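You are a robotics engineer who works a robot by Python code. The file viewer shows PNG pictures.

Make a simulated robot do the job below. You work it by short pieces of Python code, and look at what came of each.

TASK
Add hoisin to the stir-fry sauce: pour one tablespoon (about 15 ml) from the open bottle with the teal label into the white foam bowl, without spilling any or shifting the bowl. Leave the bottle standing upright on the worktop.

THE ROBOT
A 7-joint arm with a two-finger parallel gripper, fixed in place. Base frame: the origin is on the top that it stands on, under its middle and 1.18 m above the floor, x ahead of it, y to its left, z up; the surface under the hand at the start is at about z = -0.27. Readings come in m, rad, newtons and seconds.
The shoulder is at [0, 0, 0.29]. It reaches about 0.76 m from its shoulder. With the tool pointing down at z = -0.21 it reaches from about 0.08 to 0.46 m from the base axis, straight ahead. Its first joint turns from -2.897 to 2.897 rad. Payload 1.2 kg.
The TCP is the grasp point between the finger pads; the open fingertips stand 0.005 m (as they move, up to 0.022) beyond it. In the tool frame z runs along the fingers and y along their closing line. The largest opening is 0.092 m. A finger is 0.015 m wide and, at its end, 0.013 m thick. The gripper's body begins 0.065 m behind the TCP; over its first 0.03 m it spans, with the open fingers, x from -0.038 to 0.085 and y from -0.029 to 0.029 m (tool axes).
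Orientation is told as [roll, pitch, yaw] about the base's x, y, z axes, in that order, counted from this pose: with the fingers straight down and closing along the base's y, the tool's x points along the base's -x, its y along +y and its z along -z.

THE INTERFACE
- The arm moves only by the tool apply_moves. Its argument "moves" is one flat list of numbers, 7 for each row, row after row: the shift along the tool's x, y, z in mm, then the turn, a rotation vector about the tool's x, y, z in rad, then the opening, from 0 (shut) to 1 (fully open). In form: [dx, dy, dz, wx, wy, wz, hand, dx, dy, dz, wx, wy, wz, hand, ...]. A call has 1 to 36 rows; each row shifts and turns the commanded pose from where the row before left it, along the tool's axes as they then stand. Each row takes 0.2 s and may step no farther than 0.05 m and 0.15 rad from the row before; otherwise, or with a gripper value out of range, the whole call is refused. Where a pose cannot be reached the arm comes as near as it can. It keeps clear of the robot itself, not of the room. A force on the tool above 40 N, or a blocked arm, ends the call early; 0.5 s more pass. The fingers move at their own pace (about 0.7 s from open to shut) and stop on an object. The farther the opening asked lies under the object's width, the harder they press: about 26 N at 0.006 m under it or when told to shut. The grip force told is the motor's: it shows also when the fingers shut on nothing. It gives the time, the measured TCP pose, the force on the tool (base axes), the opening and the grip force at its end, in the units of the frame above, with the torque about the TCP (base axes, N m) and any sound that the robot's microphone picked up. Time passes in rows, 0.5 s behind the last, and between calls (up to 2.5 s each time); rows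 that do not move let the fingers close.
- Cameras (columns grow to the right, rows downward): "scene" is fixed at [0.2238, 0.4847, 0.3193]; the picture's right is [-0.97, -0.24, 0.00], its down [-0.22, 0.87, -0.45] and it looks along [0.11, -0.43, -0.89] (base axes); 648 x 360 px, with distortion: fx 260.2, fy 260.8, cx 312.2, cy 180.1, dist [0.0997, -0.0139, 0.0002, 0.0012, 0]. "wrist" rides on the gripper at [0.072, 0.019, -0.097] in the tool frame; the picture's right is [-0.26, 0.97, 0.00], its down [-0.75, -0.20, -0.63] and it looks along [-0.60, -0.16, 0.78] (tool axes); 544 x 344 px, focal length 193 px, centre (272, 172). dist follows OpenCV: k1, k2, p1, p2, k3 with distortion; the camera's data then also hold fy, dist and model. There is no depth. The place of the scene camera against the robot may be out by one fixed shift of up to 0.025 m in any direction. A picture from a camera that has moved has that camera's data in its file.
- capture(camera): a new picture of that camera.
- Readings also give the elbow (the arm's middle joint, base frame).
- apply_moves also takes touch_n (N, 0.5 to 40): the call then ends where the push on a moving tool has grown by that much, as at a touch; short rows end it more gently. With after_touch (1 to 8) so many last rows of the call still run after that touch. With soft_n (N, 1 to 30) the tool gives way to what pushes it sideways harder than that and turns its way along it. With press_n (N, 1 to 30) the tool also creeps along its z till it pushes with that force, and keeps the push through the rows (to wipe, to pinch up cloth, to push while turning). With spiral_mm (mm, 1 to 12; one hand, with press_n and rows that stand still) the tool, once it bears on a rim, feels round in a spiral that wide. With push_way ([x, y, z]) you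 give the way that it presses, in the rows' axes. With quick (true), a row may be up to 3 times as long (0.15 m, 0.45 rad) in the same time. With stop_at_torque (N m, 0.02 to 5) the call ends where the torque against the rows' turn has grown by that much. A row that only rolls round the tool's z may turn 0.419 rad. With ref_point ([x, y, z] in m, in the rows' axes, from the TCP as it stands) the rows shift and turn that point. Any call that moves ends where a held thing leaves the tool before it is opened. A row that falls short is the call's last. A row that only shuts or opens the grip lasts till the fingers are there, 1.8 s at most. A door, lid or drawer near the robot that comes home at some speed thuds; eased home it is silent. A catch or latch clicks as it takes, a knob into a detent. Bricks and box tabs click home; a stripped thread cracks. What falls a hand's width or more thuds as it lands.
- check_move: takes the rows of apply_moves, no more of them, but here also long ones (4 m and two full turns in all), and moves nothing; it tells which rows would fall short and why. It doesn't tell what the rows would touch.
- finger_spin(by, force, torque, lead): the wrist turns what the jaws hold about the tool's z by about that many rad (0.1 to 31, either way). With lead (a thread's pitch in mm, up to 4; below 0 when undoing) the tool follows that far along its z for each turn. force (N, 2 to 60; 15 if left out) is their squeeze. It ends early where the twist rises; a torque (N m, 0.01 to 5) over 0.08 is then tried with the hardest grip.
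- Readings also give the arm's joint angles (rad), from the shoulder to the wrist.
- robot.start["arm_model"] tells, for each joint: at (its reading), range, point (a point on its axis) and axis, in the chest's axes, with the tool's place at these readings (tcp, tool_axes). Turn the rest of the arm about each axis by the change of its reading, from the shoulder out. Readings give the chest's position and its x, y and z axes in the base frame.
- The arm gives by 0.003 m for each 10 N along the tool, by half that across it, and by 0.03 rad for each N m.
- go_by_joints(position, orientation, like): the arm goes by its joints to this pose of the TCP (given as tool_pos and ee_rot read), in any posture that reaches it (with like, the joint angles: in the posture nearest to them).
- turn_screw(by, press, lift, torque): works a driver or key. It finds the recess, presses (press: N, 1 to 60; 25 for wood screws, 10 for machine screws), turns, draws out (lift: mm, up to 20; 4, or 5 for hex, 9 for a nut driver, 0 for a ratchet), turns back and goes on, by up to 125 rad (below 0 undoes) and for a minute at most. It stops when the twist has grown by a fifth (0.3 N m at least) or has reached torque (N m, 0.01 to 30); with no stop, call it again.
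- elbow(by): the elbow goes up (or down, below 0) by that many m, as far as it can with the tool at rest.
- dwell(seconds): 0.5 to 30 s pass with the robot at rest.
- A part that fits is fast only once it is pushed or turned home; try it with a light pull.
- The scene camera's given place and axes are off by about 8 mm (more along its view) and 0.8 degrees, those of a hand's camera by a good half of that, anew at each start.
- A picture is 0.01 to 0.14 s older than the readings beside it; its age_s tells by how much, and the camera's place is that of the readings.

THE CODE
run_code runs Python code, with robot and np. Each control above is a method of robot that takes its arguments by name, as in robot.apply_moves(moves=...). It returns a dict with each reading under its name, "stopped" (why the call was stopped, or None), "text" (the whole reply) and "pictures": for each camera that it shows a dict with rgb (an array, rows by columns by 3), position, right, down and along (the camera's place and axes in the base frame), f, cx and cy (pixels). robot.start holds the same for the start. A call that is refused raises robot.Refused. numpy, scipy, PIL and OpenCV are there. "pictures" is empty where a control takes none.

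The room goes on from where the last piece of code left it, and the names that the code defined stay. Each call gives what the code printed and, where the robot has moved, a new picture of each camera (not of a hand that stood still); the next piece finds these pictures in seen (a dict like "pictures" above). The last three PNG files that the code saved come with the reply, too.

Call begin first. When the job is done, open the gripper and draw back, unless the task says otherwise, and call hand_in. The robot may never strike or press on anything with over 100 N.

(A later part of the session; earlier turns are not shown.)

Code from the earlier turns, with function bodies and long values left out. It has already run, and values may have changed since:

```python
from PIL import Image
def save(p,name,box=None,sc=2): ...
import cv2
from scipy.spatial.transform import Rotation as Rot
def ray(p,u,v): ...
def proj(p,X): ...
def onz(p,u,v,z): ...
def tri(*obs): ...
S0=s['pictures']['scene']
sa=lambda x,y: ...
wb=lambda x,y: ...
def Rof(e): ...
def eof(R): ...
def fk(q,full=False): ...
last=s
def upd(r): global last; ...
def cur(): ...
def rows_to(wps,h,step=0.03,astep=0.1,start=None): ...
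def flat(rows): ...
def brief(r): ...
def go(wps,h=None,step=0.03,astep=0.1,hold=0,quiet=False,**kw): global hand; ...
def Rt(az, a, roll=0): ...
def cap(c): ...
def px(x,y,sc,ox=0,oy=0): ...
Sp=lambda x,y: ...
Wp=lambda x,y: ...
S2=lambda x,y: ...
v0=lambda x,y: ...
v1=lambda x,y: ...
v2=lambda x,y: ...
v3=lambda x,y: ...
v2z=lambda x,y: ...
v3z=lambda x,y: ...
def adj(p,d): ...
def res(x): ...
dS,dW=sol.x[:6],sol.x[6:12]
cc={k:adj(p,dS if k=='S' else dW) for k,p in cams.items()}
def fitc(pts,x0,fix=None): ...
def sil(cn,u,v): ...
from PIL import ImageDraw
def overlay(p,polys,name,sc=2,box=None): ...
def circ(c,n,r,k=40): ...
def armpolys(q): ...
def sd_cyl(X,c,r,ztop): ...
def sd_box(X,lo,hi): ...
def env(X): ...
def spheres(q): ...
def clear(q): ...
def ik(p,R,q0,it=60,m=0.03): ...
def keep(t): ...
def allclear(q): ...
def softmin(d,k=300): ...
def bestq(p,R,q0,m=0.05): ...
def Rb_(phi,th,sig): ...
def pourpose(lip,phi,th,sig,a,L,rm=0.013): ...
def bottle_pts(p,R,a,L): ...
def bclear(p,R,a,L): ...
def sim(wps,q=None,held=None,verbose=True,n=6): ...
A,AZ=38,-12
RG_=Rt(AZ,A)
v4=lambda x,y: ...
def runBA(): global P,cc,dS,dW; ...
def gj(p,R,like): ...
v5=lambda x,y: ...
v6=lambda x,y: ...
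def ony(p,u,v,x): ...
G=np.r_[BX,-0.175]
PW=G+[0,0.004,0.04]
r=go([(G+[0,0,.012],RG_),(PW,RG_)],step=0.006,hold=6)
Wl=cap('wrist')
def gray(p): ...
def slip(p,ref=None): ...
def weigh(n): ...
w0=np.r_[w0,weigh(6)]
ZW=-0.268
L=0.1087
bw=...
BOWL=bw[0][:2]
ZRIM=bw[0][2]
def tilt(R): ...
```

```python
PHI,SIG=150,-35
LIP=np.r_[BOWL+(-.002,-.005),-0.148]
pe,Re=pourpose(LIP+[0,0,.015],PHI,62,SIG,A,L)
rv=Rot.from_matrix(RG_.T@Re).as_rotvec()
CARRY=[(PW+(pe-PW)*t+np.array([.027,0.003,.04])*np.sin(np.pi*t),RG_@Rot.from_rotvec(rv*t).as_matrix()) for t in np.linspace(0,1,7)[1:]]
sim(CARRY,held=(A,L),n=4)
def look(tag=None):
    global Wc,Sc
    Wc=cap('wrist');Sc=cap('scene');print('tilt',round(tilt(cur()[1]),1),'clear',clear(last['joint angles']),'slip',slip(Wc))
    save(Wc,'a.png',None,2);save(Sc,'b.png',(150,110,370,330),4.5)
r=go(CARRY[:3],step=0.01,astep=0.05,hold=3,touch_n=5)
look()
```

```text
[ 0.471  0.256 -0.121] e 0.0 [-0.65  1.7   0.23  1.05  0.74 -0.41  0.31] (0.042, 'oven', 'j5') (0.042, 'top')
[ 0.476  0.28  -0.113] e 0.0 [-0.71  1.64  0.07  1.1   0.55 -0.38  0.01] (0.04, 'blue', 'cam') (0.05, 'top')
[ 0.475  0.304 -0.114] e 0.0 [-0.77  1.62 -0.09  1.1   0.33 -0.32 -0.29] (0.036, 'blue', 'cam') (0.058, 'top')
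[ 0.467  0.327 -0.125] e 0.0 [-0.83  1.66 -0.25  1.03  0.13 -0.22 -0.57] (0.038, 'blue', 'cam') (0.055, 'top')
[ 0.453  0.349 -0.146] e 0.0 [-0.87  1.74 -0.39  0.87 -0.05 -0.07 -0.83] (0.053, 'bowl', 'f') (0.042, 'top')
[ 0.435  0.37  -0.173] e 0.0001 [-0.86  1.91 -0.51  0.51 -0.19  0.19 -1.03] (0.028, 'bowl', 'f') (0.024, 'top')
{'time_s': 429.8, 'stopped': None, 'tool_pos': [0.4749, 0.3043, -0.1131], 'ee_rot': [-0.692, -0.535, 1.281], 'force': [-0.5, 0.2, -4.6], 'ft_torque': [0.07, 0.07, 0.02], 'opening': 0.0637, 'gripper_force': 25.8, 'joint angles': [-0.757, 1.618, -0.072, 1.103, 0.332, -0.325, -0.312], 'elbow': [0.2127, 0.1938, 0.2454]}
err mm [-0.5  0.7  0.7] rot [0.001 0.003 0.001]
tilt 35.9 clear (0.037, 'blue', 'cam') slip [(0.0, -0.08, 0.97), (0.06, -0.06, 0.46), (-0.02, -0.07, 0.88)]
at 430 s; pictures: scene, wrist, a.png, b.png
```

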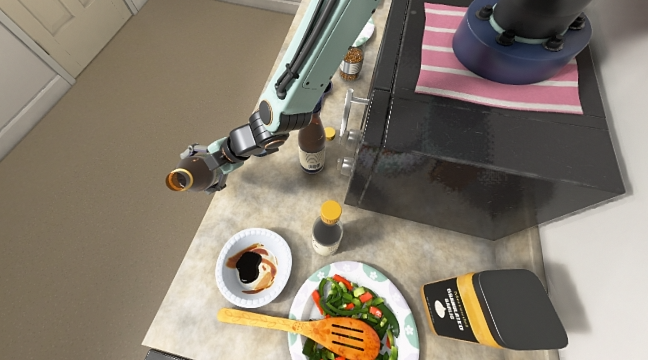

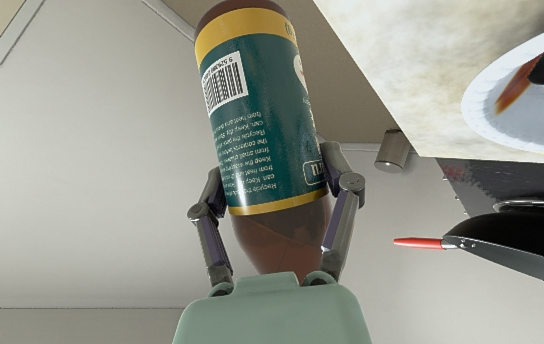

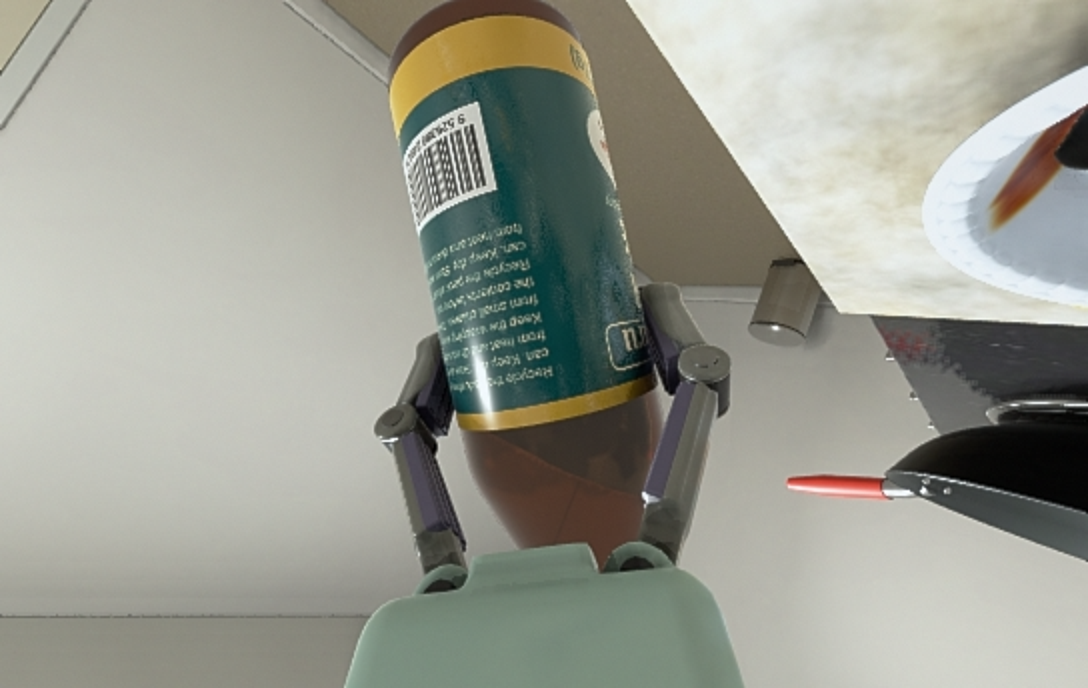

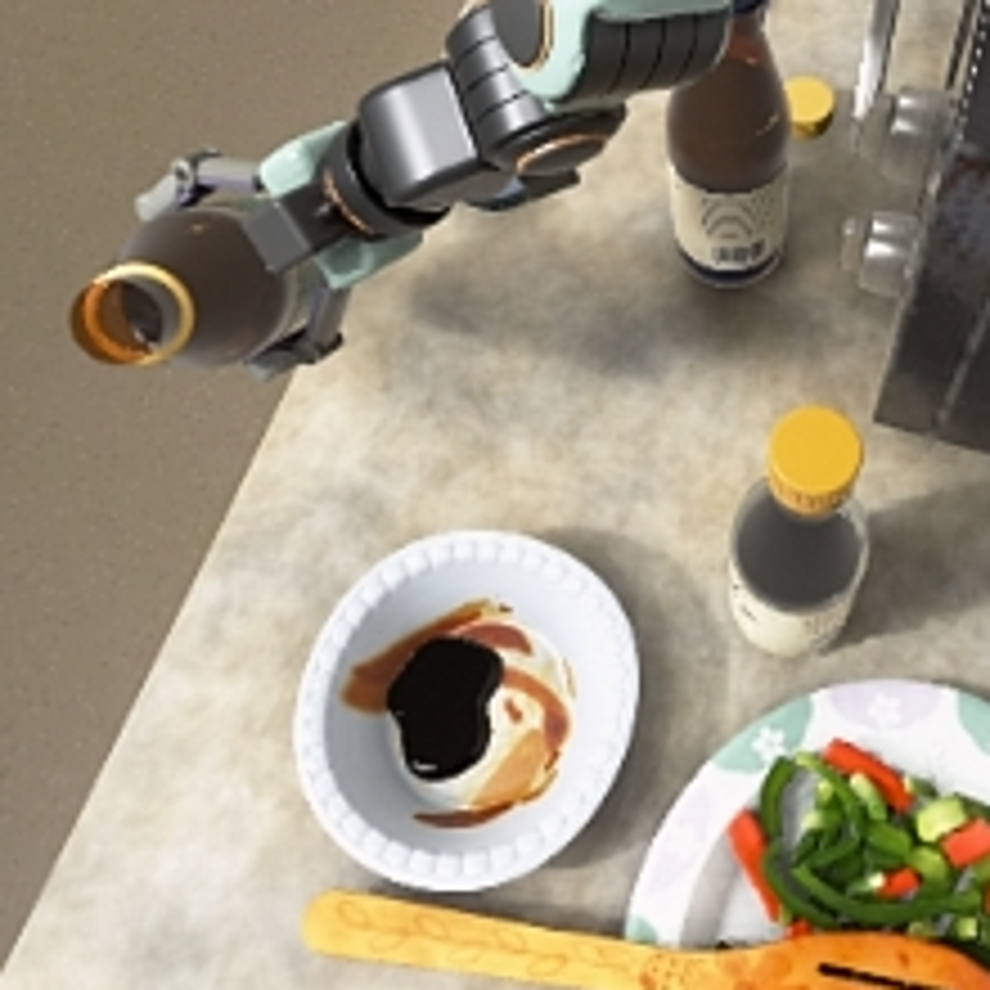

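```python
r=go(CARRY[3:5],step=0.008,astep=0.04,hold=3,touch_n=5)
print(slip(cap('wrist')))
if not r['stopped']: r=go(CARRY[5:],step=0.005,astep=0.025,hold=4,touch_n=5)
look()
def bframe():
    p,R=cur();Rb=R@Rt(0,A).T;m=p+L*Rb[:,2];dn=np.array([0,0,-1.])+Rb[2,2]*Rb[:,2];dn/=np.linalg.norm(dn);return m,Rb[:,2],m+.0133*dn
def ov(name='c.png',S=None):
    m,ax,lip=bframe();print('lip',lip.round(4),'off',(lip[:2]-BOWL).round(4))
    overlay(adj(S or Sc,dS),[(circ(m,ax,.0135),'lime'),(circ(np.r_[BOWL,ZRIM],[0,0,1],.0747),'red'),([lip,np.r_[lip[:2],-.262]],'cyan')],name,7,(185,200,315,320))
ov()
```

```text
{'time_s': 437.4, 'stopped': None, 'tool_pos': [0.4522, 0.35, -0.146], 'ee_rot': [-0.651, -0.11, 1.937], 'force': [1.0, 0.5, -4.0], 'ft_torque': [0.06, 0.09, 0.03], 'opening': 0.0637, 'gripper_force': 25.6, 'joint angles': [-0.862, 1.738, -0.365, 0.866, -0.045, -0.066, -0.852], 'elbow': [0.1905, 0.2068, 0.2138]}
err mm [-0.6  1.3  0.3] rot [0.002 0.003 0.007]
[(0.0, -0.11, 0.96), (-0.01, -0.05, 0.75), (-0.02, -0.1, 0.94)]
{'time_s': 441.7, 'stopped': None, 'tool_pos': [0.4347, 0.3704, -0.1713], 'ee_rot': [-0.533, 0.074, 2.262], 'force': [0.1, -0.6, -5.2], 'ft_torque': [0.04, 0.08, 0.02], 'opening': 0.0637, 'gripper_force': 24.6, 'joint angles': [-0.857, 1.897, -0.49, 0.531, -0.185, 0.183, -1.061], 'elbow': [0.1827, 0.1911, 0.172]}
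err mm [-0.  -0.1  1.3] rot [0.001 0.001 0.006]
tilt 61.9 clear (0.028, 'bowl', 'f') slip [(-0.0, -0.12, 0.92), (0.01, -0.08, 0.59), (-0.02, -0.12, 0.94)]
lip [ 0.3459  0.4209 -0.1319] off [-0.0024 -0.0056]
at 442 s; pictures: scene, wrist, a.png, b.png, c.png
```

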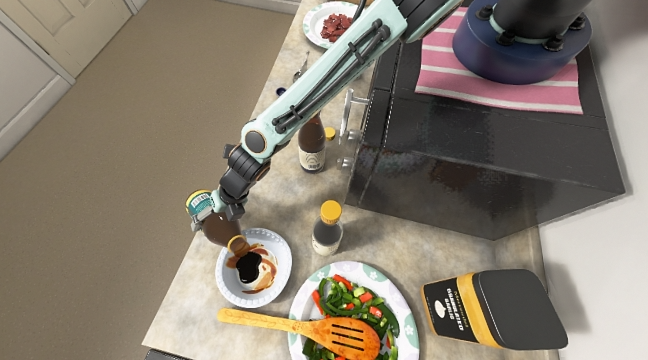

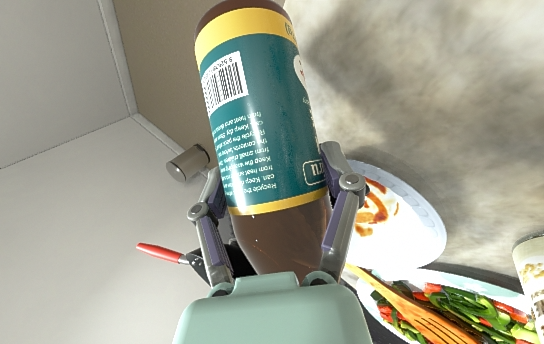

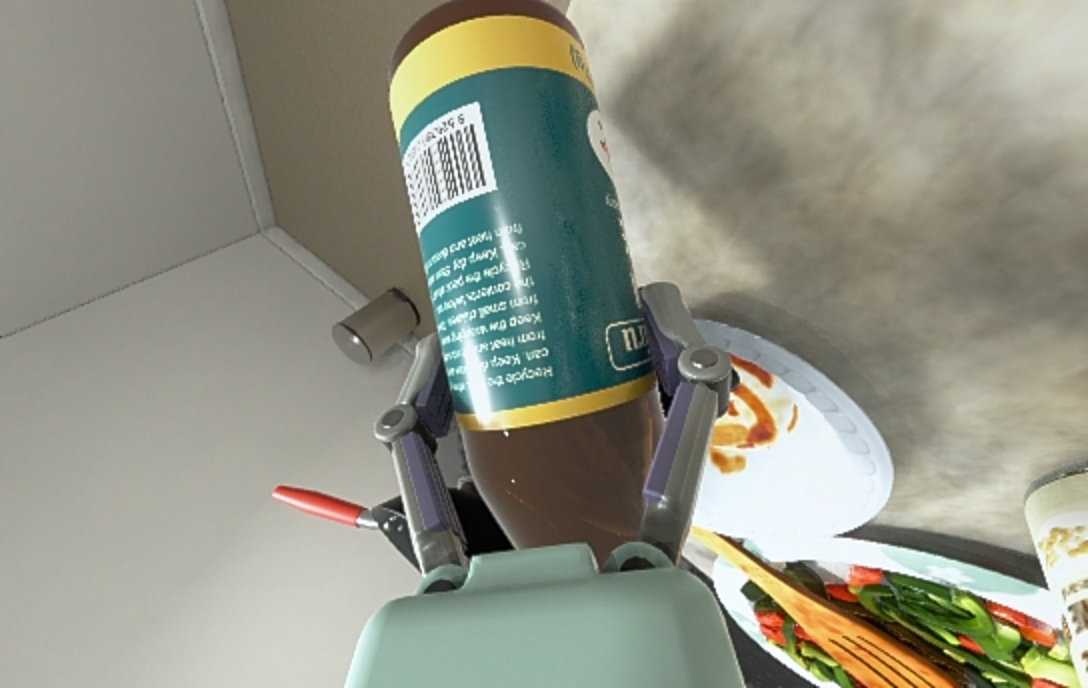

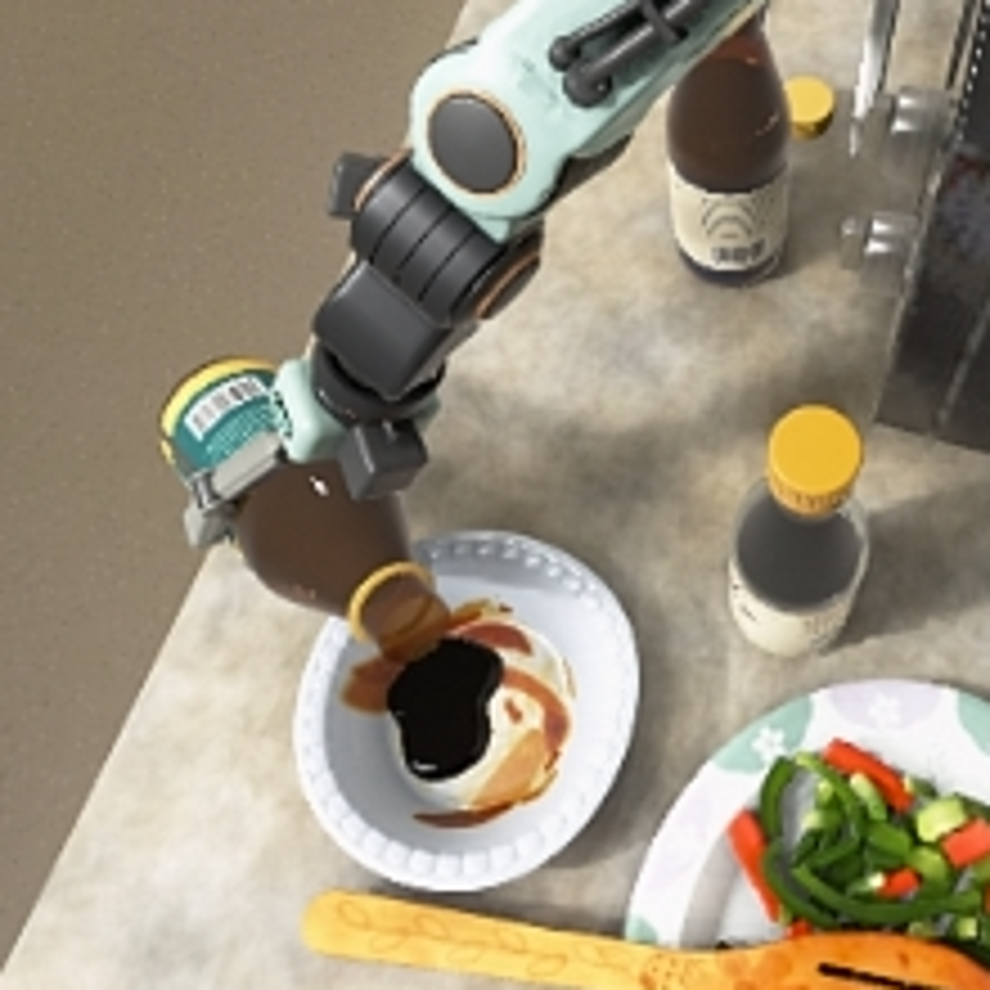

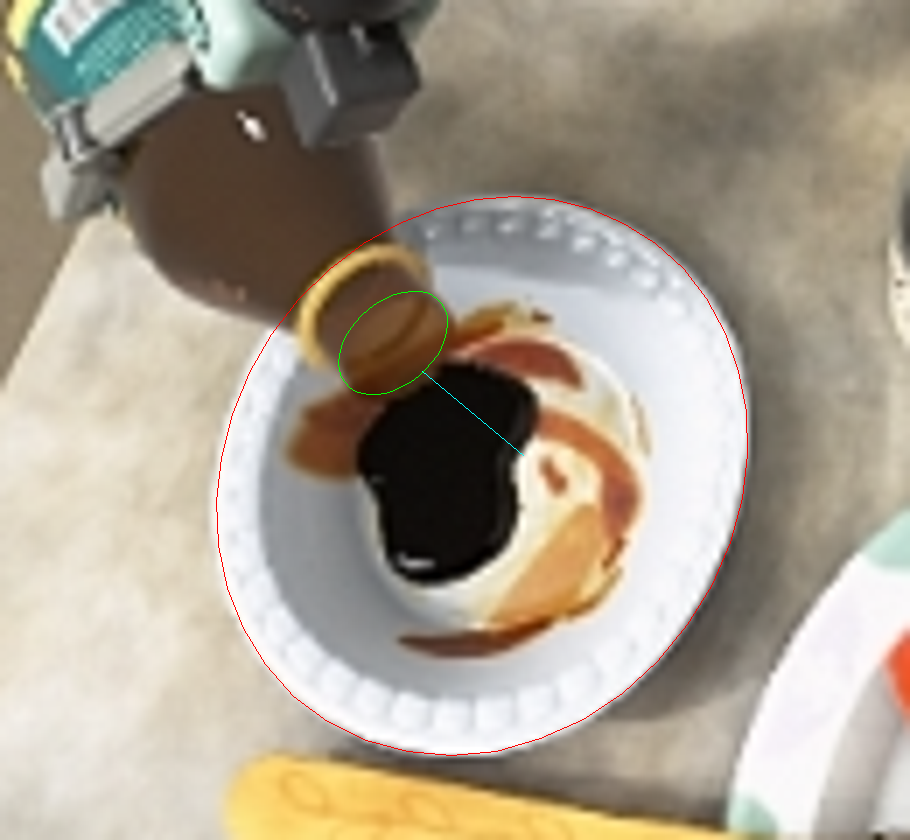

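```python
Sref=Sc
LIP=np.r_[BOWL+(-.002,-.003),-0.148]
def PP(th):
    return pourpose(LIP+[0,0,max(0,(72-th))*0.0015],PHI,th,SIG,A,L)
TH=62
def to(th,rate=1.0,hold=0):
    global TH
    n=max(1,int(np.ceil(abs(th-TH)/rate)))
    w=[PP(t) for t in np.linspace(TH,th,n+1)[1:]]
    r=go(w,step=0.04,astep=0.14,hold=hold,quiet=True);TH=th;return r
Sadj=adj(S0,dS)
yy,xx=np.mgrid[:360,:648]
def bowlmask():
    m=np.zeros((360,648),np.uint8);cv2.fillPoly(m,[proj(Sadj,circ(np.r_[BOWL,ZRIM],[0,0,1],.066)).round().astype(np.int32)],1)
    mo,ax,lip=bframe()
    pts=np.concatenate([proj(Sadj,circ(mo-ax*h,ax,r_)) for h,r_ in((-.003,.016),(.02,.02),(.07,.034))])
    b=np.zeros_like(m);cv2.fillConvexPoly(b,cv2.convexHull(pts.round().astype(np.int32)),1)
    return (m>0)&(b==0)
def chg(S,ref,mask):
    a=S['rgb'].astype(float);b=ref['rgb'].astype(float)
    d=np.abs(a-b).max(2);return int(((d>45)&mask).sum()),int(((d>22)&mask).sum())
def sheet(fr,name,box=(215,225,295,305),sc=4,cols=4):
    w_,h_=(box[2]-box[0])*sc,(box[3]-box[1])*sc
    im=Image.new('RGB',(w_*cols,h_*((len(fr)+cols-1)//cols)));d=ImageDraw.Draw(im)
    for i,(t,S) in enumerate(fr):
        im.paste(Image.fromarray(S['rgb']).crop(box).resize((w_,h_),Image.BICUBIC),(i%cols*w_,i//cols*h_));d.text((i%cols*w_+4,i//cols*h_+h_-14),t,fill='red')
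    im.save(name)
FR=[];prev=Sc;pm=bowlmask()
for th in (63.5,65,66,67,68,69,70):
    r=to(th,1,hold=3);S=cap('scene');m=bowlmask();c=chg(S,prev,m&pm);prev,pm=S,m
    t=tilt(cur()[1]);print(th,round(t,2),r['time_s'],c,bframe()[2].round(4),clear(r['joint angles']));FR.append((f'{t:.1f}',S))
    if c[0]>=4 or r['stopped']: to(th-6,3,hold=3);print('back');break
sheet(FR,'c.png');look()
```

```text
63.5 63.22 445.6 (0, 0) [ 0.3452  0.4225 -0.1339] (0.029, 'bowl', 'f')
65 65.07 446.9 (0, 0) [ 0.3443  0.4225 -0.1369] (0.03, 'bowl', 'f')
66 65.86 447.9 (0, 0) [ 0.3455  0.4214 -0.1392] (0.031, 'bowl', 'f')
67 67.01 448.9 (0, 0) [ 0.3458  0.4225 -0.1404] (0.031, 'bowl', 'f')
68 68.05 450.0 (0, 0) [ 0.3453  0.4231 -0.1423] (0.031, 'bowl', 'f')
69 68.82 451.0 (0, 0) [ 0.3465  0.4218 -0.1427] (0.032, 'bowl', 'f')
70 69.93 452.0 (0, 0) [ 0.3463  0.4217 -0.1452] (0.032, 'bowl', 'f')
tilt 69.9 clear (0.032, 'bowl', 'f') slip [(0.01, -0.18, 0.87), (0.01, -0.12, 0.51), (-0.04, -0.15, 0.94)]
at 453 s; pictures: scene, wrist, c.png, a.png, b.png
```

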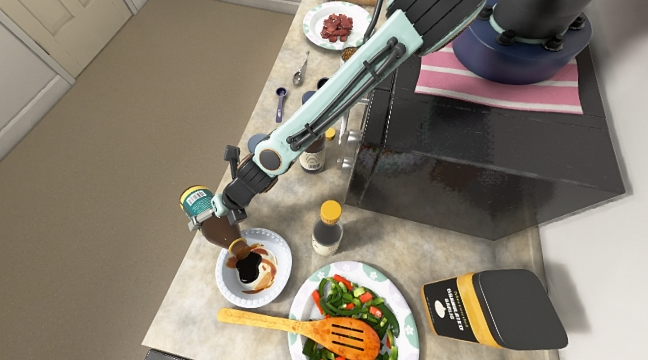

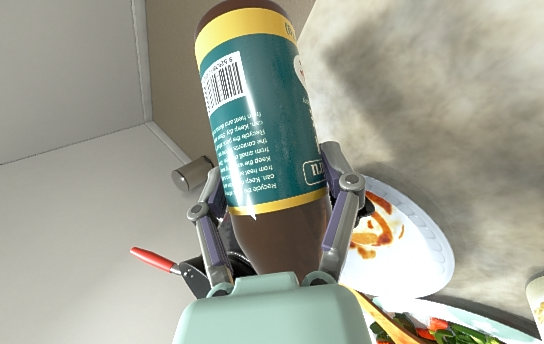

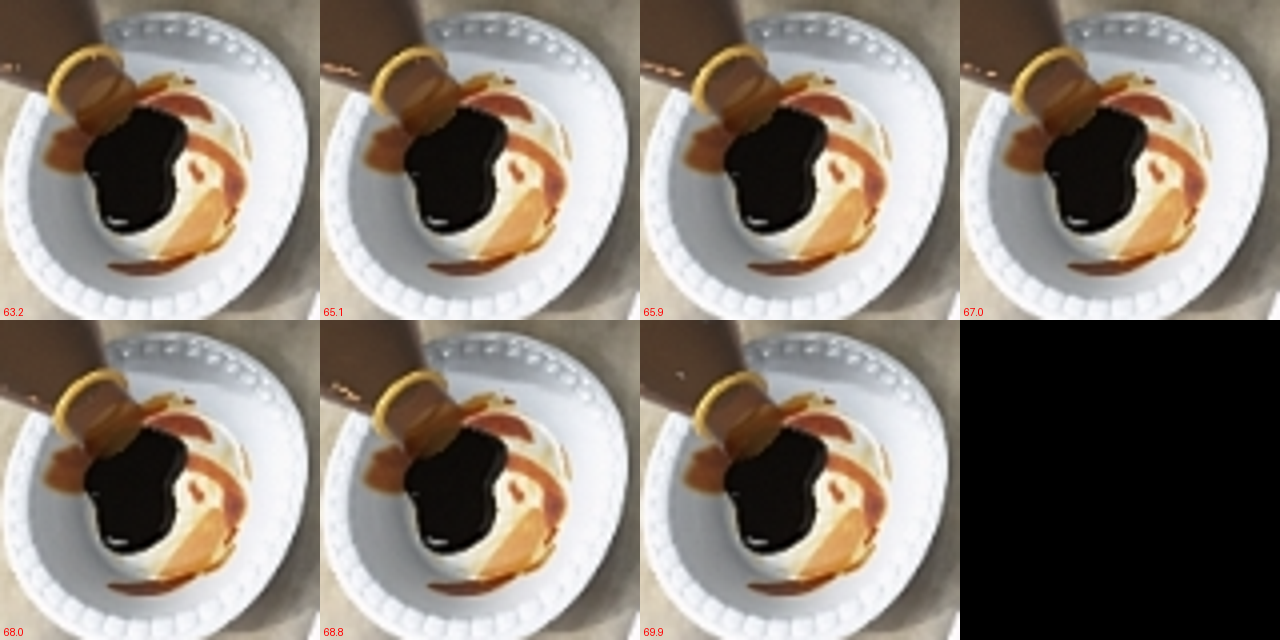

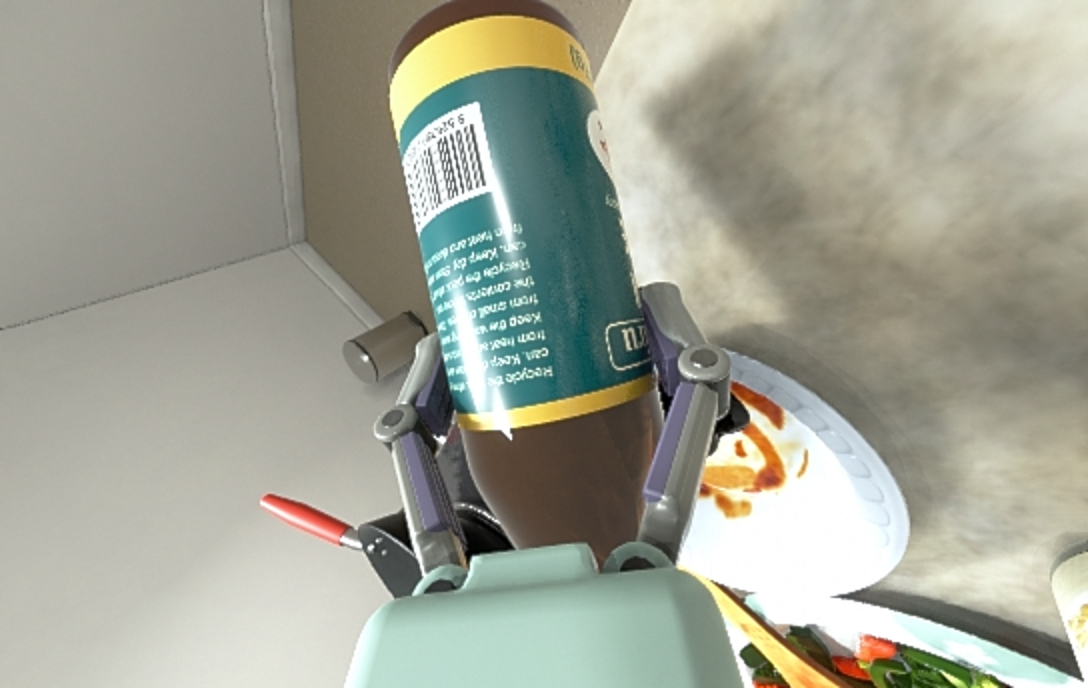

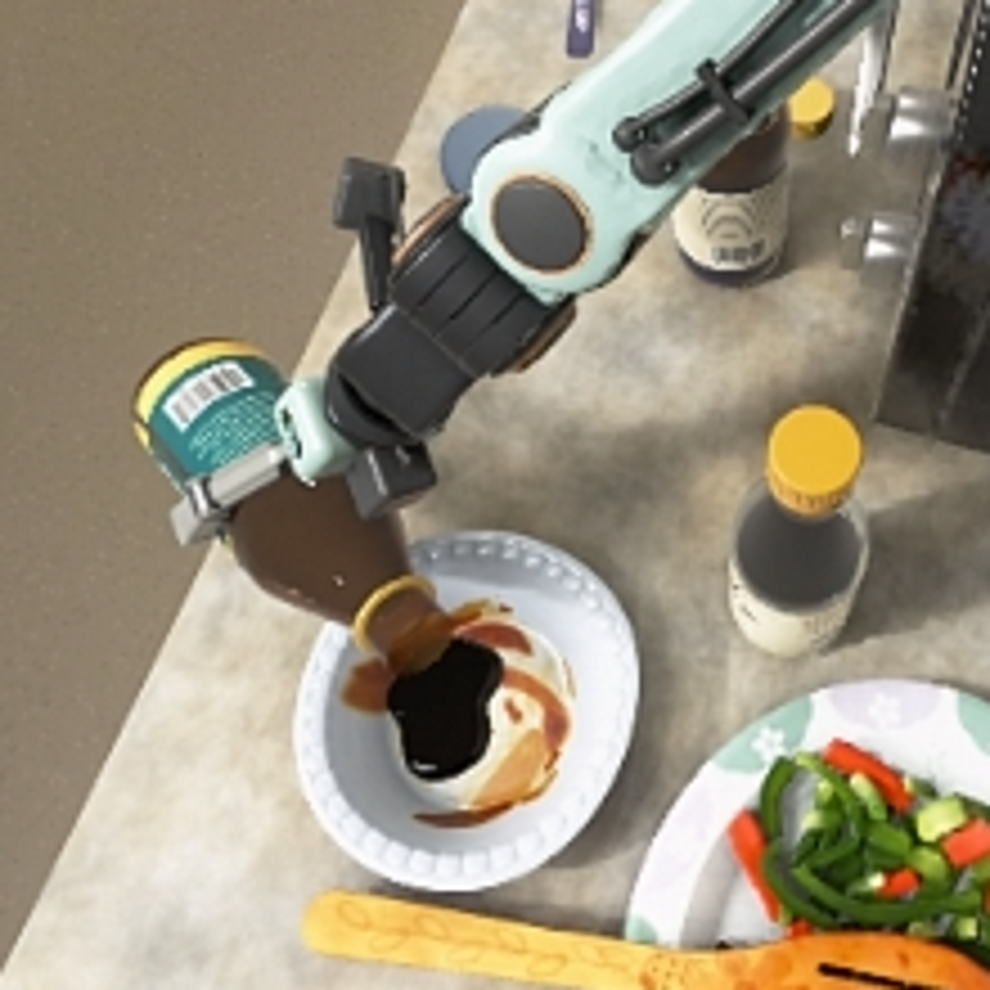

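```python
LIP=np.r_[BOWL+(-.005,.001),-0.148]
r=to(70.3,1,hold=3)
prev=cap('scene');pm=bowlmask();FR=[];FW=[];Sref=prev
def darkW(W):
    # dark pixels over the bowl's clean wall and floor in the wrist view
    g_=W['rgb'][195:262,352:410].astype(float);return int((g_.max(2)<110).sum())
hit=False
for th in np.arange(71,78.1,0.5):
    r=to(th,1,hold=3);S=cap('scene');W=cap('wrist');m=bowlmask();c=chg(S,prev,m&pm);prev,pm=S,m
    t=tilt(cur()[1]);print(th,round(t,2),r['time_s'],c,darkW(W),bframe()[2].round(4),clear(r['joint angles'])[0]);FR.append((f'{t:.1f}',S));FW.append((f'{t:.1f}',W))
    if c[0]>=2 or c[1]>=6 or r['stopped']: hit=True;break
r=to(th-6,3,hold=3);print('back',hit,r['time_s'])
FR.append(('back',cap('scene')));FW.append(('back',cap('wrist')))
sheet(FR[-12:],'c.png');sheet(FW[-12:],'a.png',(320,180,426,286),3)
```

```text
71.0 70.8 457.2 (0, 0) 400 [ 0.343   0.4272 -0.1459] 0.03
71.5 71.24 458.3 (0, 0) 344 [ 0.343   0.4273 -0.1469] 0.031
72.0 71.81 459.4 (0, 0) 397 [ 0.3425  0.4268 -0.1479] 0.031
72.5 72.27 460.5 (0, 0) 451 [ 0.3435  0.4278 -0.1476] 0.033
73.0 72.77 461.6 (0, 0) 543 [ 0.3419  0.4271 -0.1472] 0.033
73.5 73.38 462.7 (0, 0) 538 [ 0.3424  0.4261 -0.1469] 0.034
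74.0 73.86 463.8 (0, 0) 565 [ 0.3423  0.4265 -0.1468] 0.034
74.5 74.4 464.9 (0, 0) 501 [ 0.3415  0.4271 -0.1485] 0.036
75.0 74.96 466.0 (0, 0) 579 [ 0.3421  0.4263 -0.1487] 0.037
75.5 75.42 467.1 (0, 0) 567 [ 0.342   0.4277 -0.1478] 0.037
76.0 75.56 468.2 (0, 0) 592 [ 0.3425  0.4268 -0.1478] 0.038
76.5 76.18 469.3 (0, 0) 681 [ 0.3426  0.4263 -0.1466] 0.039
77.0 76.53 470.4 (0, 0) 679 [ 0.343   0.4262 -0.1459] 0.039
77.5 77.13 471.5 (0, 0) 616 [ 0.3433  0.4262 -0.1464] 0.038
78.0 77.68 472.6 (0, 0) 637 [ 0.3433  0.4261 -0.1476] 0.036
back False 473.9
at 474 s; pictures: scene, wrist, c.png, a.png
```

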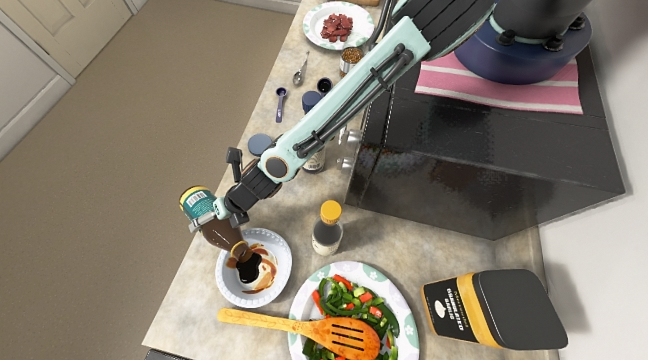

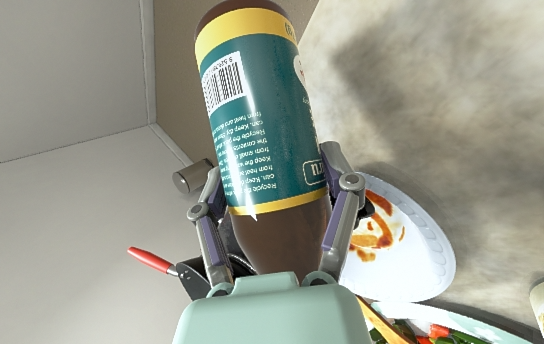

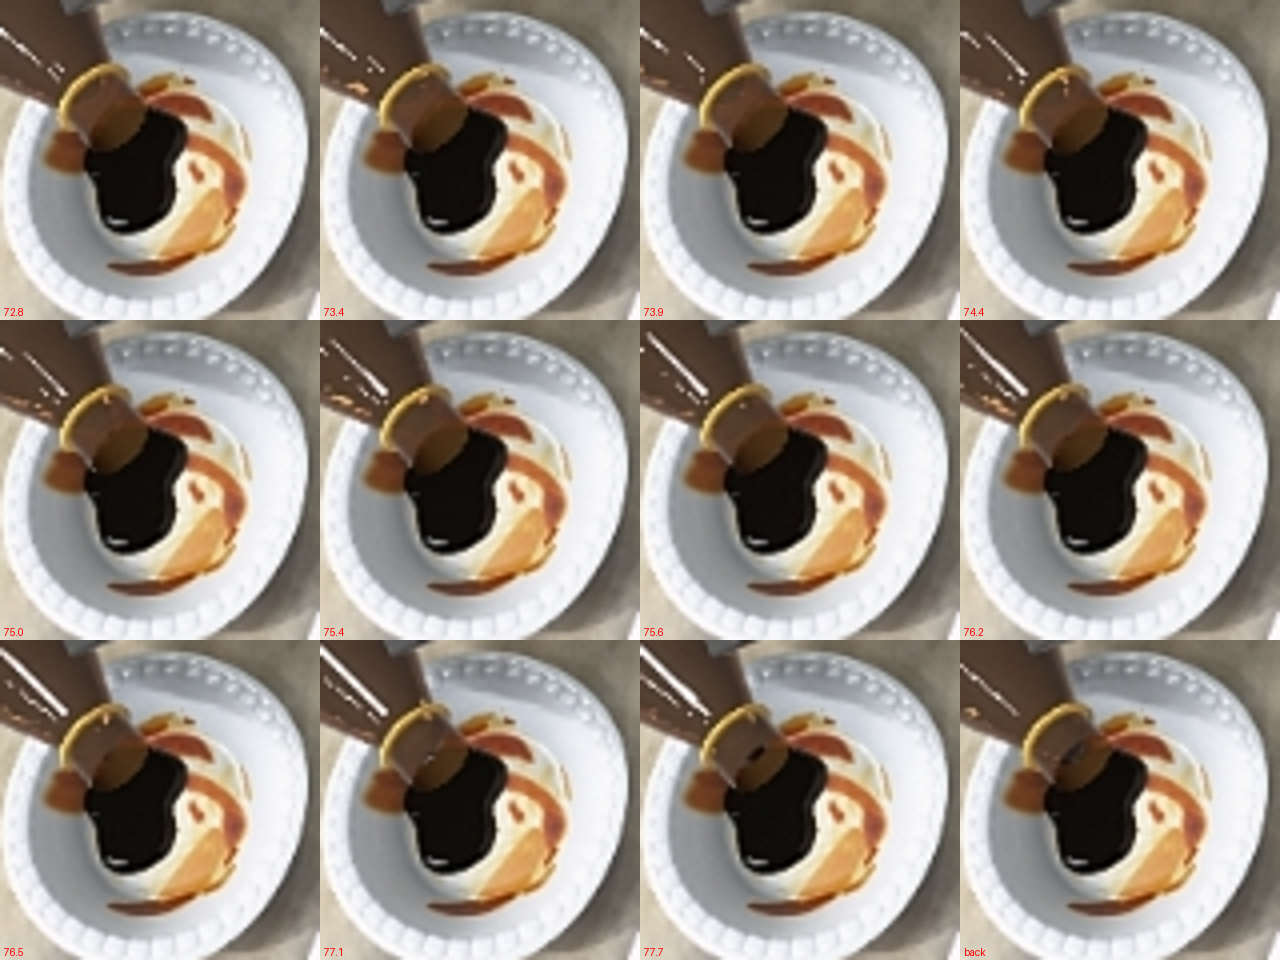

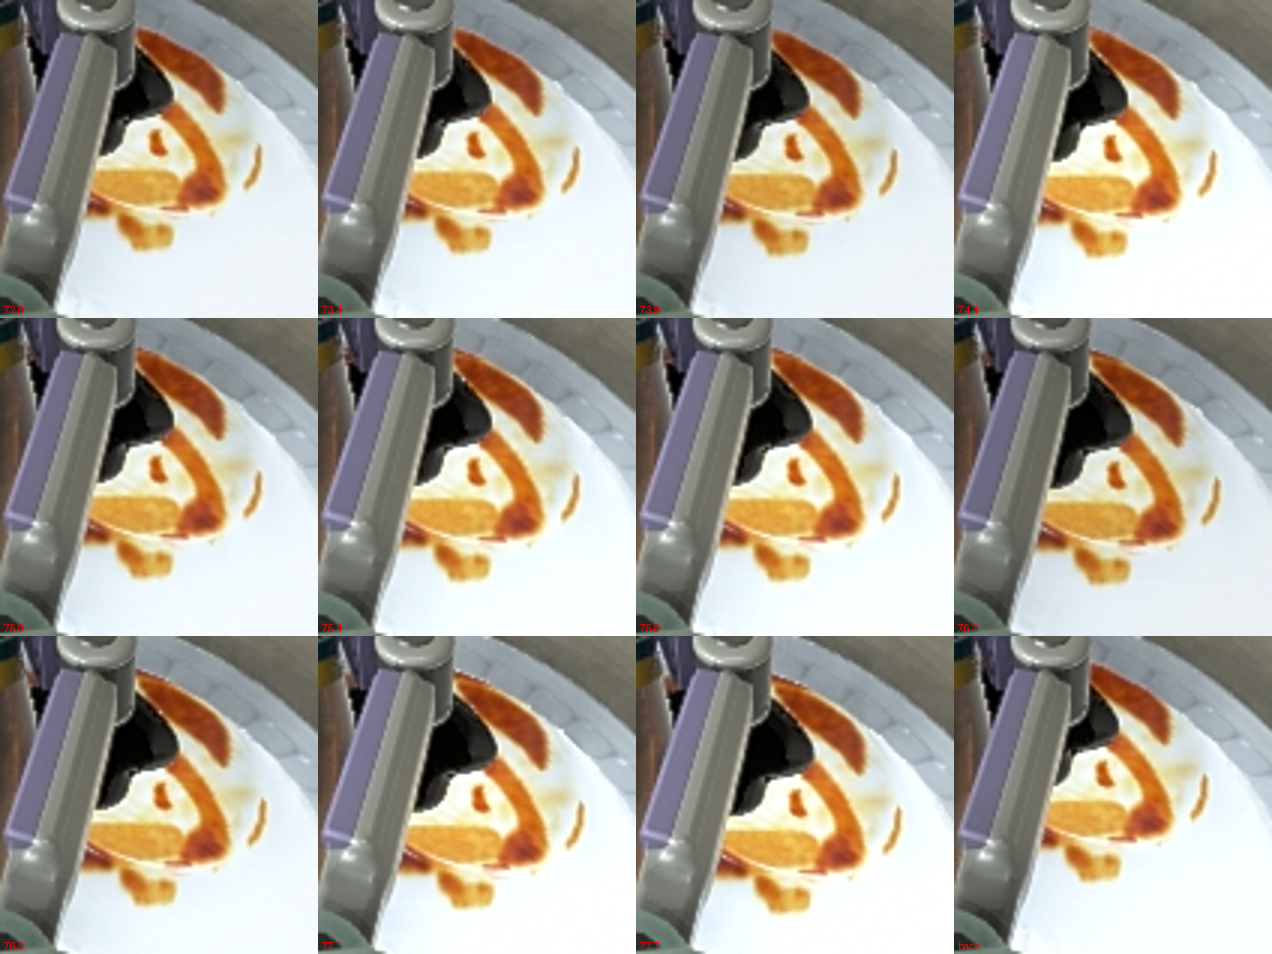

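```python
def creep(seq,wait,ref=None,thr=(2,6),back=10,after=4):
    global FR,FW
    FR=[];FW=[];hit=False
    ref=ref or cap('scene');rm=bowlmask()
    for th in seq:
        r=to(th,1.5,hold=0)
        for k in range(wait):
            if k: r=upd(robot.dwell(seconds=0.9))
            S=cap('scene');W=cap('wrist');c=chg(S,ref,bowlmask()&rm&LM);t=tilt(cur()[1])
            print(th,round(t,2),r['time_s'],c);FR.append((f'{t:.1f} t{r["time_s"]}',S));FW.append((f'{t:.1f} t{r["time_s"]}',W))
            if c[0]>=thr[0] or c[1]>=thr[1] or r['stopped']: hit=True;break
        if hit: break
    r=to(th-back,4,hold=0);print('back',hit,r['time_s'])
    for k in range(after):
        if k: r=upd(robot.dwell(seconds=1))
        FR.append((f'back t{r["time_s"]}',cap('scene')));FW.append((f'back t{r["time_s"]}',cap('wrist')))
    sheet(FR[-12:],'c.png');sheet(FW[-12:],'a.png',(320,180,426,286),3)
LM=np.zeros((360,648),np.uint8);cv2.fillPoly(LM,[proj(Sadj,circ(np.r_[BOWL,-.26],[0,0,1],.04)).round().astype(np.int32)],1);LM=LM>0
creep([77,77.5,78,78.5,79,79.5],5)
```

```text
77 77.06 477.9 (0, 0)
77 77.1 479.1 (0, 0)
77 77.1 480.2 (0, 0)
77 77.1 481.4 (0, 0)
77 77.1 482.5 (0, 0)
77.5 77.44 483.3 (0, 0)
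77.5 77.58 484.5 (0, 0)
77.5 77.58 485.6 (0, 0)
77.5 77.58 486.8 (0, 0)
77.5 77.58 487.9 (0, 0)
78 78.01 488.9 (0, 0)
78 78.01 490.0 (0, 0)
78 78.01 491.2 (0, 0)
78 78.01 492.3 (0, 0)
78 78.01 493.5 (0, 0)
78.5 78.01 494.3 (0, 0)
78.5 78.01 495.4 (0, 0)
78.5 78.01 496.6 (0, 0)
78.5 78.01 497.8 (0, 0)
78.5 78.01 498.9 (0, 0)
79 78.55 499.7 (0, 0)
79 78.55 500.8 (0, 0)
79 78.55 501.9 (0, 0)
79 78.55 503.1 (0, 0)
79 78.55 504.2 (0, 0)
79.5 79.09 505.0 (0, 0)
79.5 79.09 506.1 (0, 0)
79.5 79.09 507.3 (0, 0)
79.5 79.09 508.4 (0, 0)
79.5 79.09 509.6 (0, 0)
back False 510.9
at 515 s; pictures: scene, wrist, c.png, a.png
```

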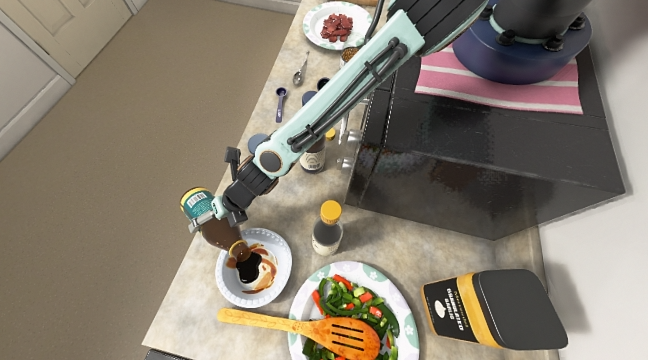

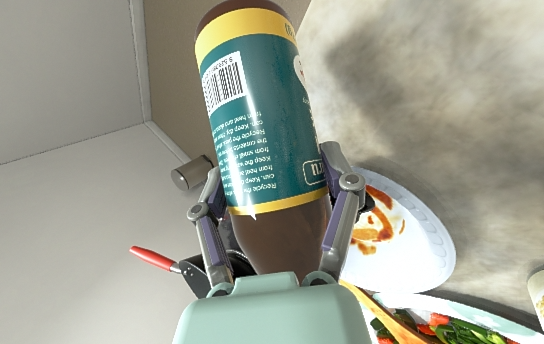

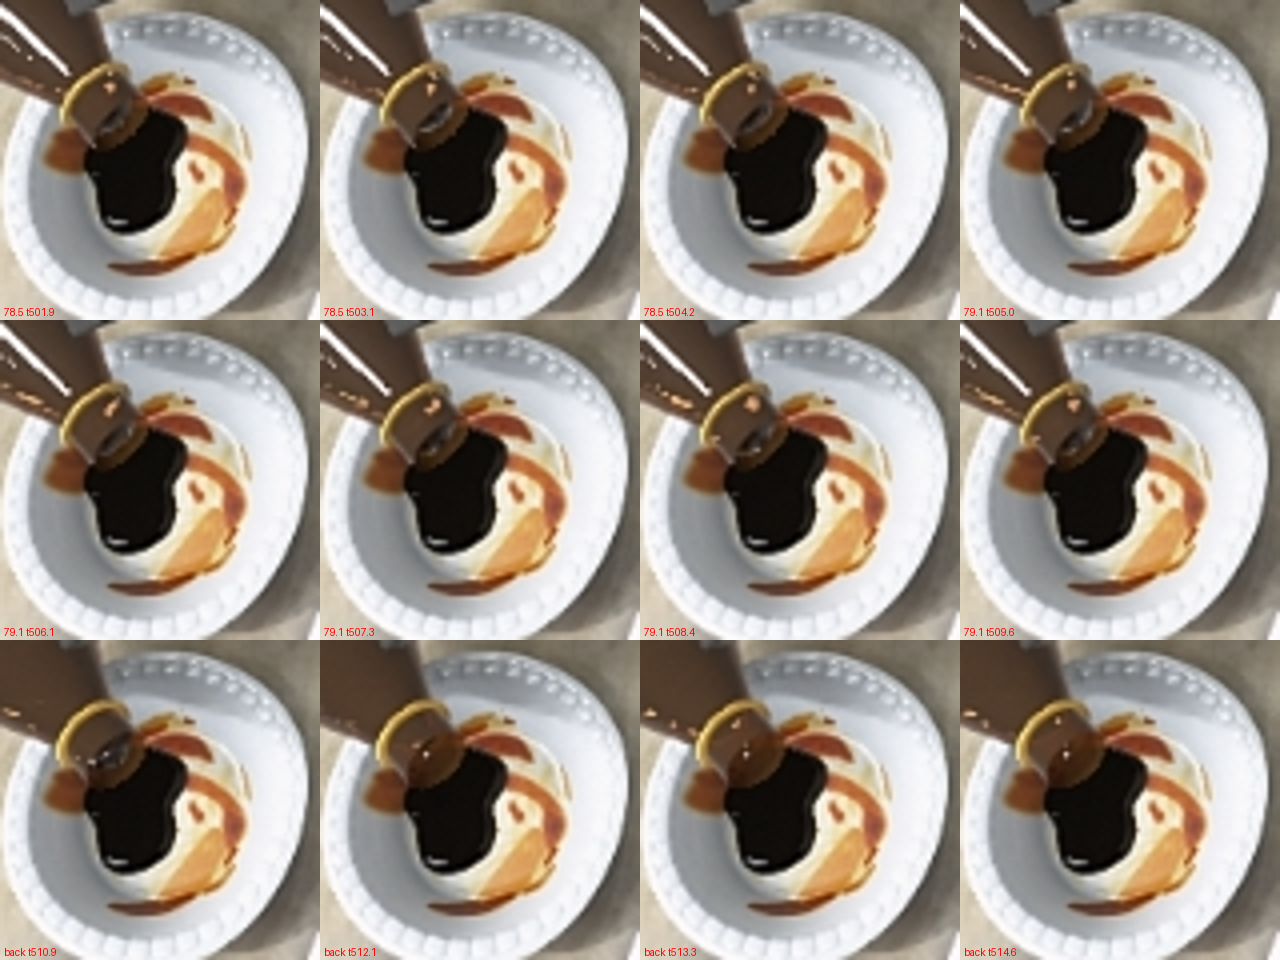

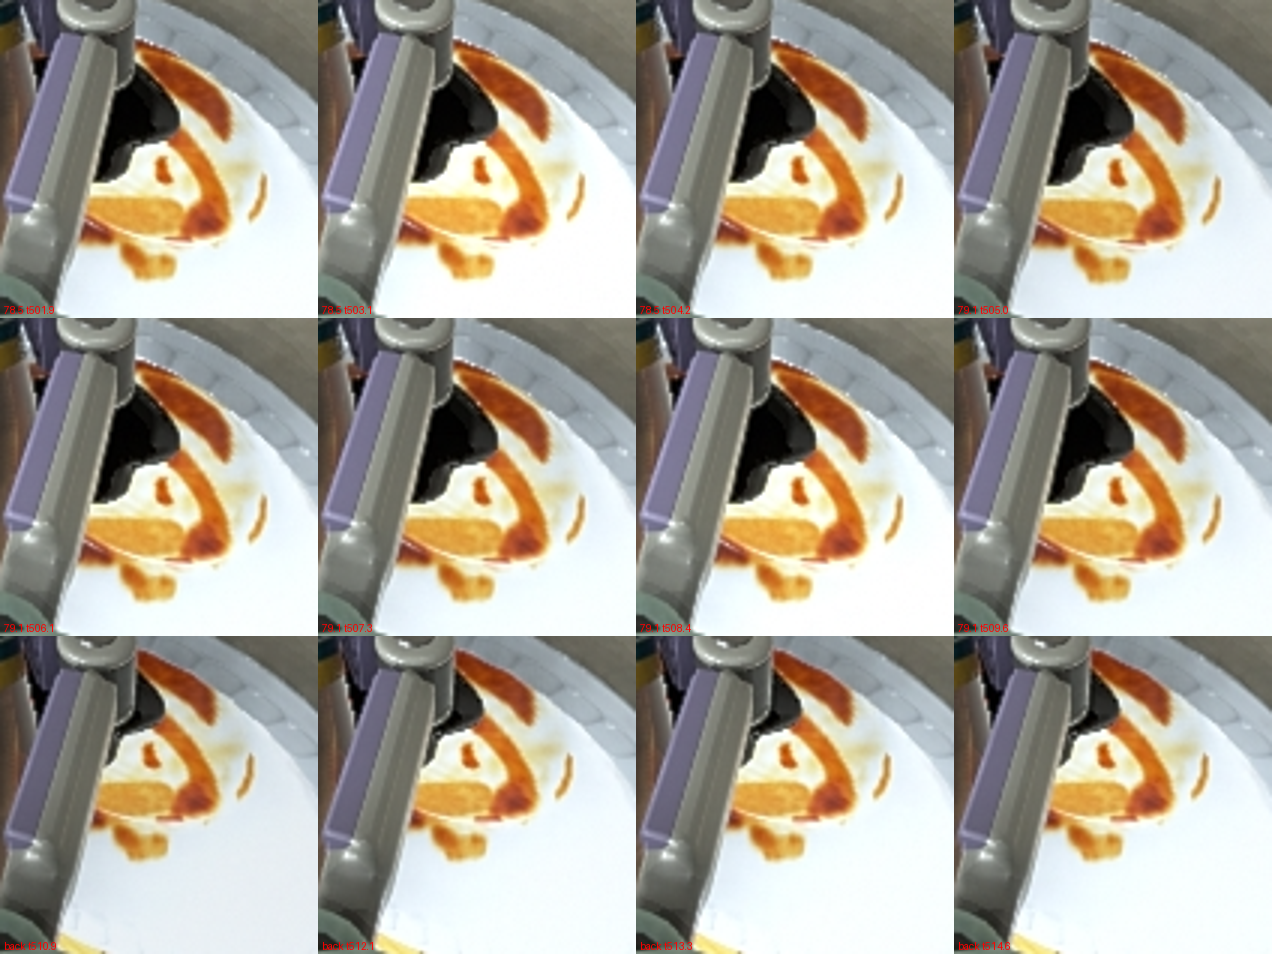

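```python
brief(last)
def env(X):
    return dict(yel=np.minimum(sd_cyl(X,(.221,.3395),.02,-.052),sd_cyl(X,(.221,.3395),.031,-.105)),
     blue=np.minimum(sd_cyl(X,(.300,.149),.021,-.031),sd_cyl(X,(.300,.149),.032,-.095)),
     oven=np.minimum(sd_box(X,(-.2,-.3,-.3),(.208,.247,0)),sd_box(X,(0,-.3,-.3),(.25,.215,-.025))),
     bowl=sd_cyl(X,BOWL,.076,ZRIM),plate=sd_cyl(X,(.18,.52),.135,-.215),spat=sd_box(X,(.2,.505,-.3),(.40,.545,-.22)),top=X[:,2]-ZW)
for phi,sig,dl in((150,-35,(-.005,.001,0)),(150,-30,(0,0,0)),(155,-32,(0,0,0.004)),(150,-27,(0,0,.004))):
    print(phi,sig,dl);sim([pourpose(np.r_[BOWL,-.148]+dl,phi,th,sig,A,L) for th in(70,80,85,90,95,100)],n=3)
```

```text
{'time_s': 514.6, 'stopped': None, 'tool_pos': [0.4356, 0.3744, -0.1684], 'ee_rot': [-0.577, 0.199, 2.257], 'force': [-0.4, -0.4, -5.4], 'ft_torque': [0.06, 0.08, 0.01], 'opening': 0.0637, 'gripper_force': 25.1, 'joint angles': [-0.934, 1.915, -0.534, 0.541, -0.058, 0.201, -1.047], 'elbow': [0.1693, 0.203, 0.1663]}
150 -35 (-0.005, 0.001, 0)
[ 0.436  0.374 -0.173] e 0.0002 [-0.93  1.94 -0.54  0.48 -0.04  0.23 -1.04] (0.027, 'bowl', 'f') 
[ 0.438  0.373 -0.154] e 0.0 [-1.05  1.91 -0.59  0.63  0.11  0.2  -1.03] (0.033, 'bowl', 'f') 
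[ 0.438  0.373 -0.145] e 0.0002 [-1.1   1.91 -0.62  0.66  0.18  0.22 -1.03] (0.027, 'yel', 'j6') 
[ 0.437  0.373 -0.135] e 0.0002 [-1.14  1.92 -0.64  0.67  0.25  0.24 -1.03] (0.02, 'yel', 'j6') 
[ 0.436  0.374 -0.126] e 0.0002 [-1.18  1.94 -0.68  0.67  0.32  0.28 -1.03] (0.014, 'yel', 'j6') 
[ 0.434  0.375 -0.116] e 0.0002 [-1.22  1.96 -0.71  0.64  0.38  0.34 -1.04] (0.008, 'yel', 'j6') 
150 -30 (0, 0, 0)
[ 0.441  0.373 -0.173] e 0.0192 [-0.84  2.   -0.42  0.27 -0.    0.41 -1.25] (0.03, 'bowl', 'f') 
[ 0.443  0.372 -0.154] e 0.001 [-0.97  1.94 -0.51  0.44  0.13  0.36 -1.21] (0.039, 'bowl', 'f') 
[ 0.443  0.372 -0.145] e 0.0002 [-1.02  1.93 -0.54  0.5   0.2   0.36 -1.21] (0.043, 'yel', 'j6') 
[ 0.442  0.372 -0.135] e 0.0002 [-1.07  1.93 -0.57  0.52  0.27  0.37 -1.21] (0.037, 'yel', 'j6') 
[ 0.441  0.373 -0.126] e 0.0002 [-1.11  1.95 -0.61  0.52  0.34  0.4  -1.21] (0.03, 'yel', 'j6') 
[ 0.439  0.374 -0.116] e 0.0 [-1.14  1.98 -0.67  0.48  0.41  0.46 -1.21] (0.025, 'yel', 'j6') 
155 -32 (0, 0, 0.004)
[ 0.445  0.381 -0.169] e 0.0152 [-0.82  2.   -0.35  0.27 -0.    0.36 -1.37] (0.031, 'bowl', 'f') 
[ 0.447  0.38  -0.15 ] e 0.0002 [-0.94  1.91 -0.4   0.49  0.16  0.24 -1.37] (0.04, 'bowl', 'f') 
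[ 0.447  0.38  -0.141] e 0.0002 [-1.    1.89 -0.42  0.56  0.24  0.22 -1.36] (0.047, 'yel', 'j6') 
[ 0.447  0.381 -0.131] e 0.0002 [-1.04  1.89 -0.45  0.59  0.32  0.21 -1.36] (0.039, 'yel', 'j6') 
[ 0.445  0.381 -0.122] e 0.0002 [-1.09  1.9  -0.48  0.6   0.4   0.21 -1.35] (0.031, 'yel', 'j6') 
[ 0.443  0.382 -0.112] e 0.0002 [-1.13  1.92 -0.51  0.59  0.48  0.24 -1.35] (0.024, 'yel', 'j6') 
150 -27 (0, 0, 0.004)
[ 0.441  0.373 -0.169] e 0.0059 [-0.8   2.03 -0.4   0.08  0.    0.56 -1.32] (0.032, 'bowl', 'f') 
[ 0.443  0.372 -0.15 ] e 0.0023 [-0.94  1.96 -0.48  0.35  0.14  0.46 -1.29] (0.045, 'bowl', 'f') 
[ 0.443  0.372 -0.141] e 0.0002 [-1.    1.93 -0.51  0.44  0.21  0.44 -1.29] (0.053, 'yel', 'j6') 
[ 0.442  0.372 -0.131] e 0.0002 [-1.05  1.93 -0.54  0.47  0.28  0.44 -1.29] (0.047, 'yel', 'j6') 
[ 0.441  0.373 -0.122] e 0.0002 [-1.09  1.95 -0.59  0.46  0.35  0.48 -1.29] (0.041, 'yel', 'j6') 
[ 0.439  0.374 -0.112] e 0.0 [-1.12  1.98 -0.65  0.42  0.41  0.53 -1.28] (0.035, 'yel', 'j6')
at 515 s; pictures: none, as the robot has not moved
```

```python
LIP=np.r_[BOWL+(-.003,.000),-0.148]
def PP(th):
    return pourpose(LIP+[0,0,max(0,(72-th))*0.0015],PHI,th,np.interp(th,[76,92],[-35,-29]),A,L)
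creep([79.5,80.25,81,81.75,82.5,83.25,84],4,back=12)
```

```text
79.5 79.33 519.2 (0, 0)
79.5 79.21 520.4 (0, 0)
79.5 79.21 521.5 (0, 0)
79.5 79.21 522.7 (0, 0)
80.25 80.09 523.7 (0, 0)
80.25 80.09 524.8 (0, 0)
80.25 80.09 526.0 (0, 0)
80.25 80.09 527.1 (0, 0)
81 80.76 528.1 (0, 0)
81 80.76 529.2 (0, 0)
81 80.76 530.4 (2, 6)
back True 531.7
at 536 s; pictures: scene, wrist, c.png, a.png
```

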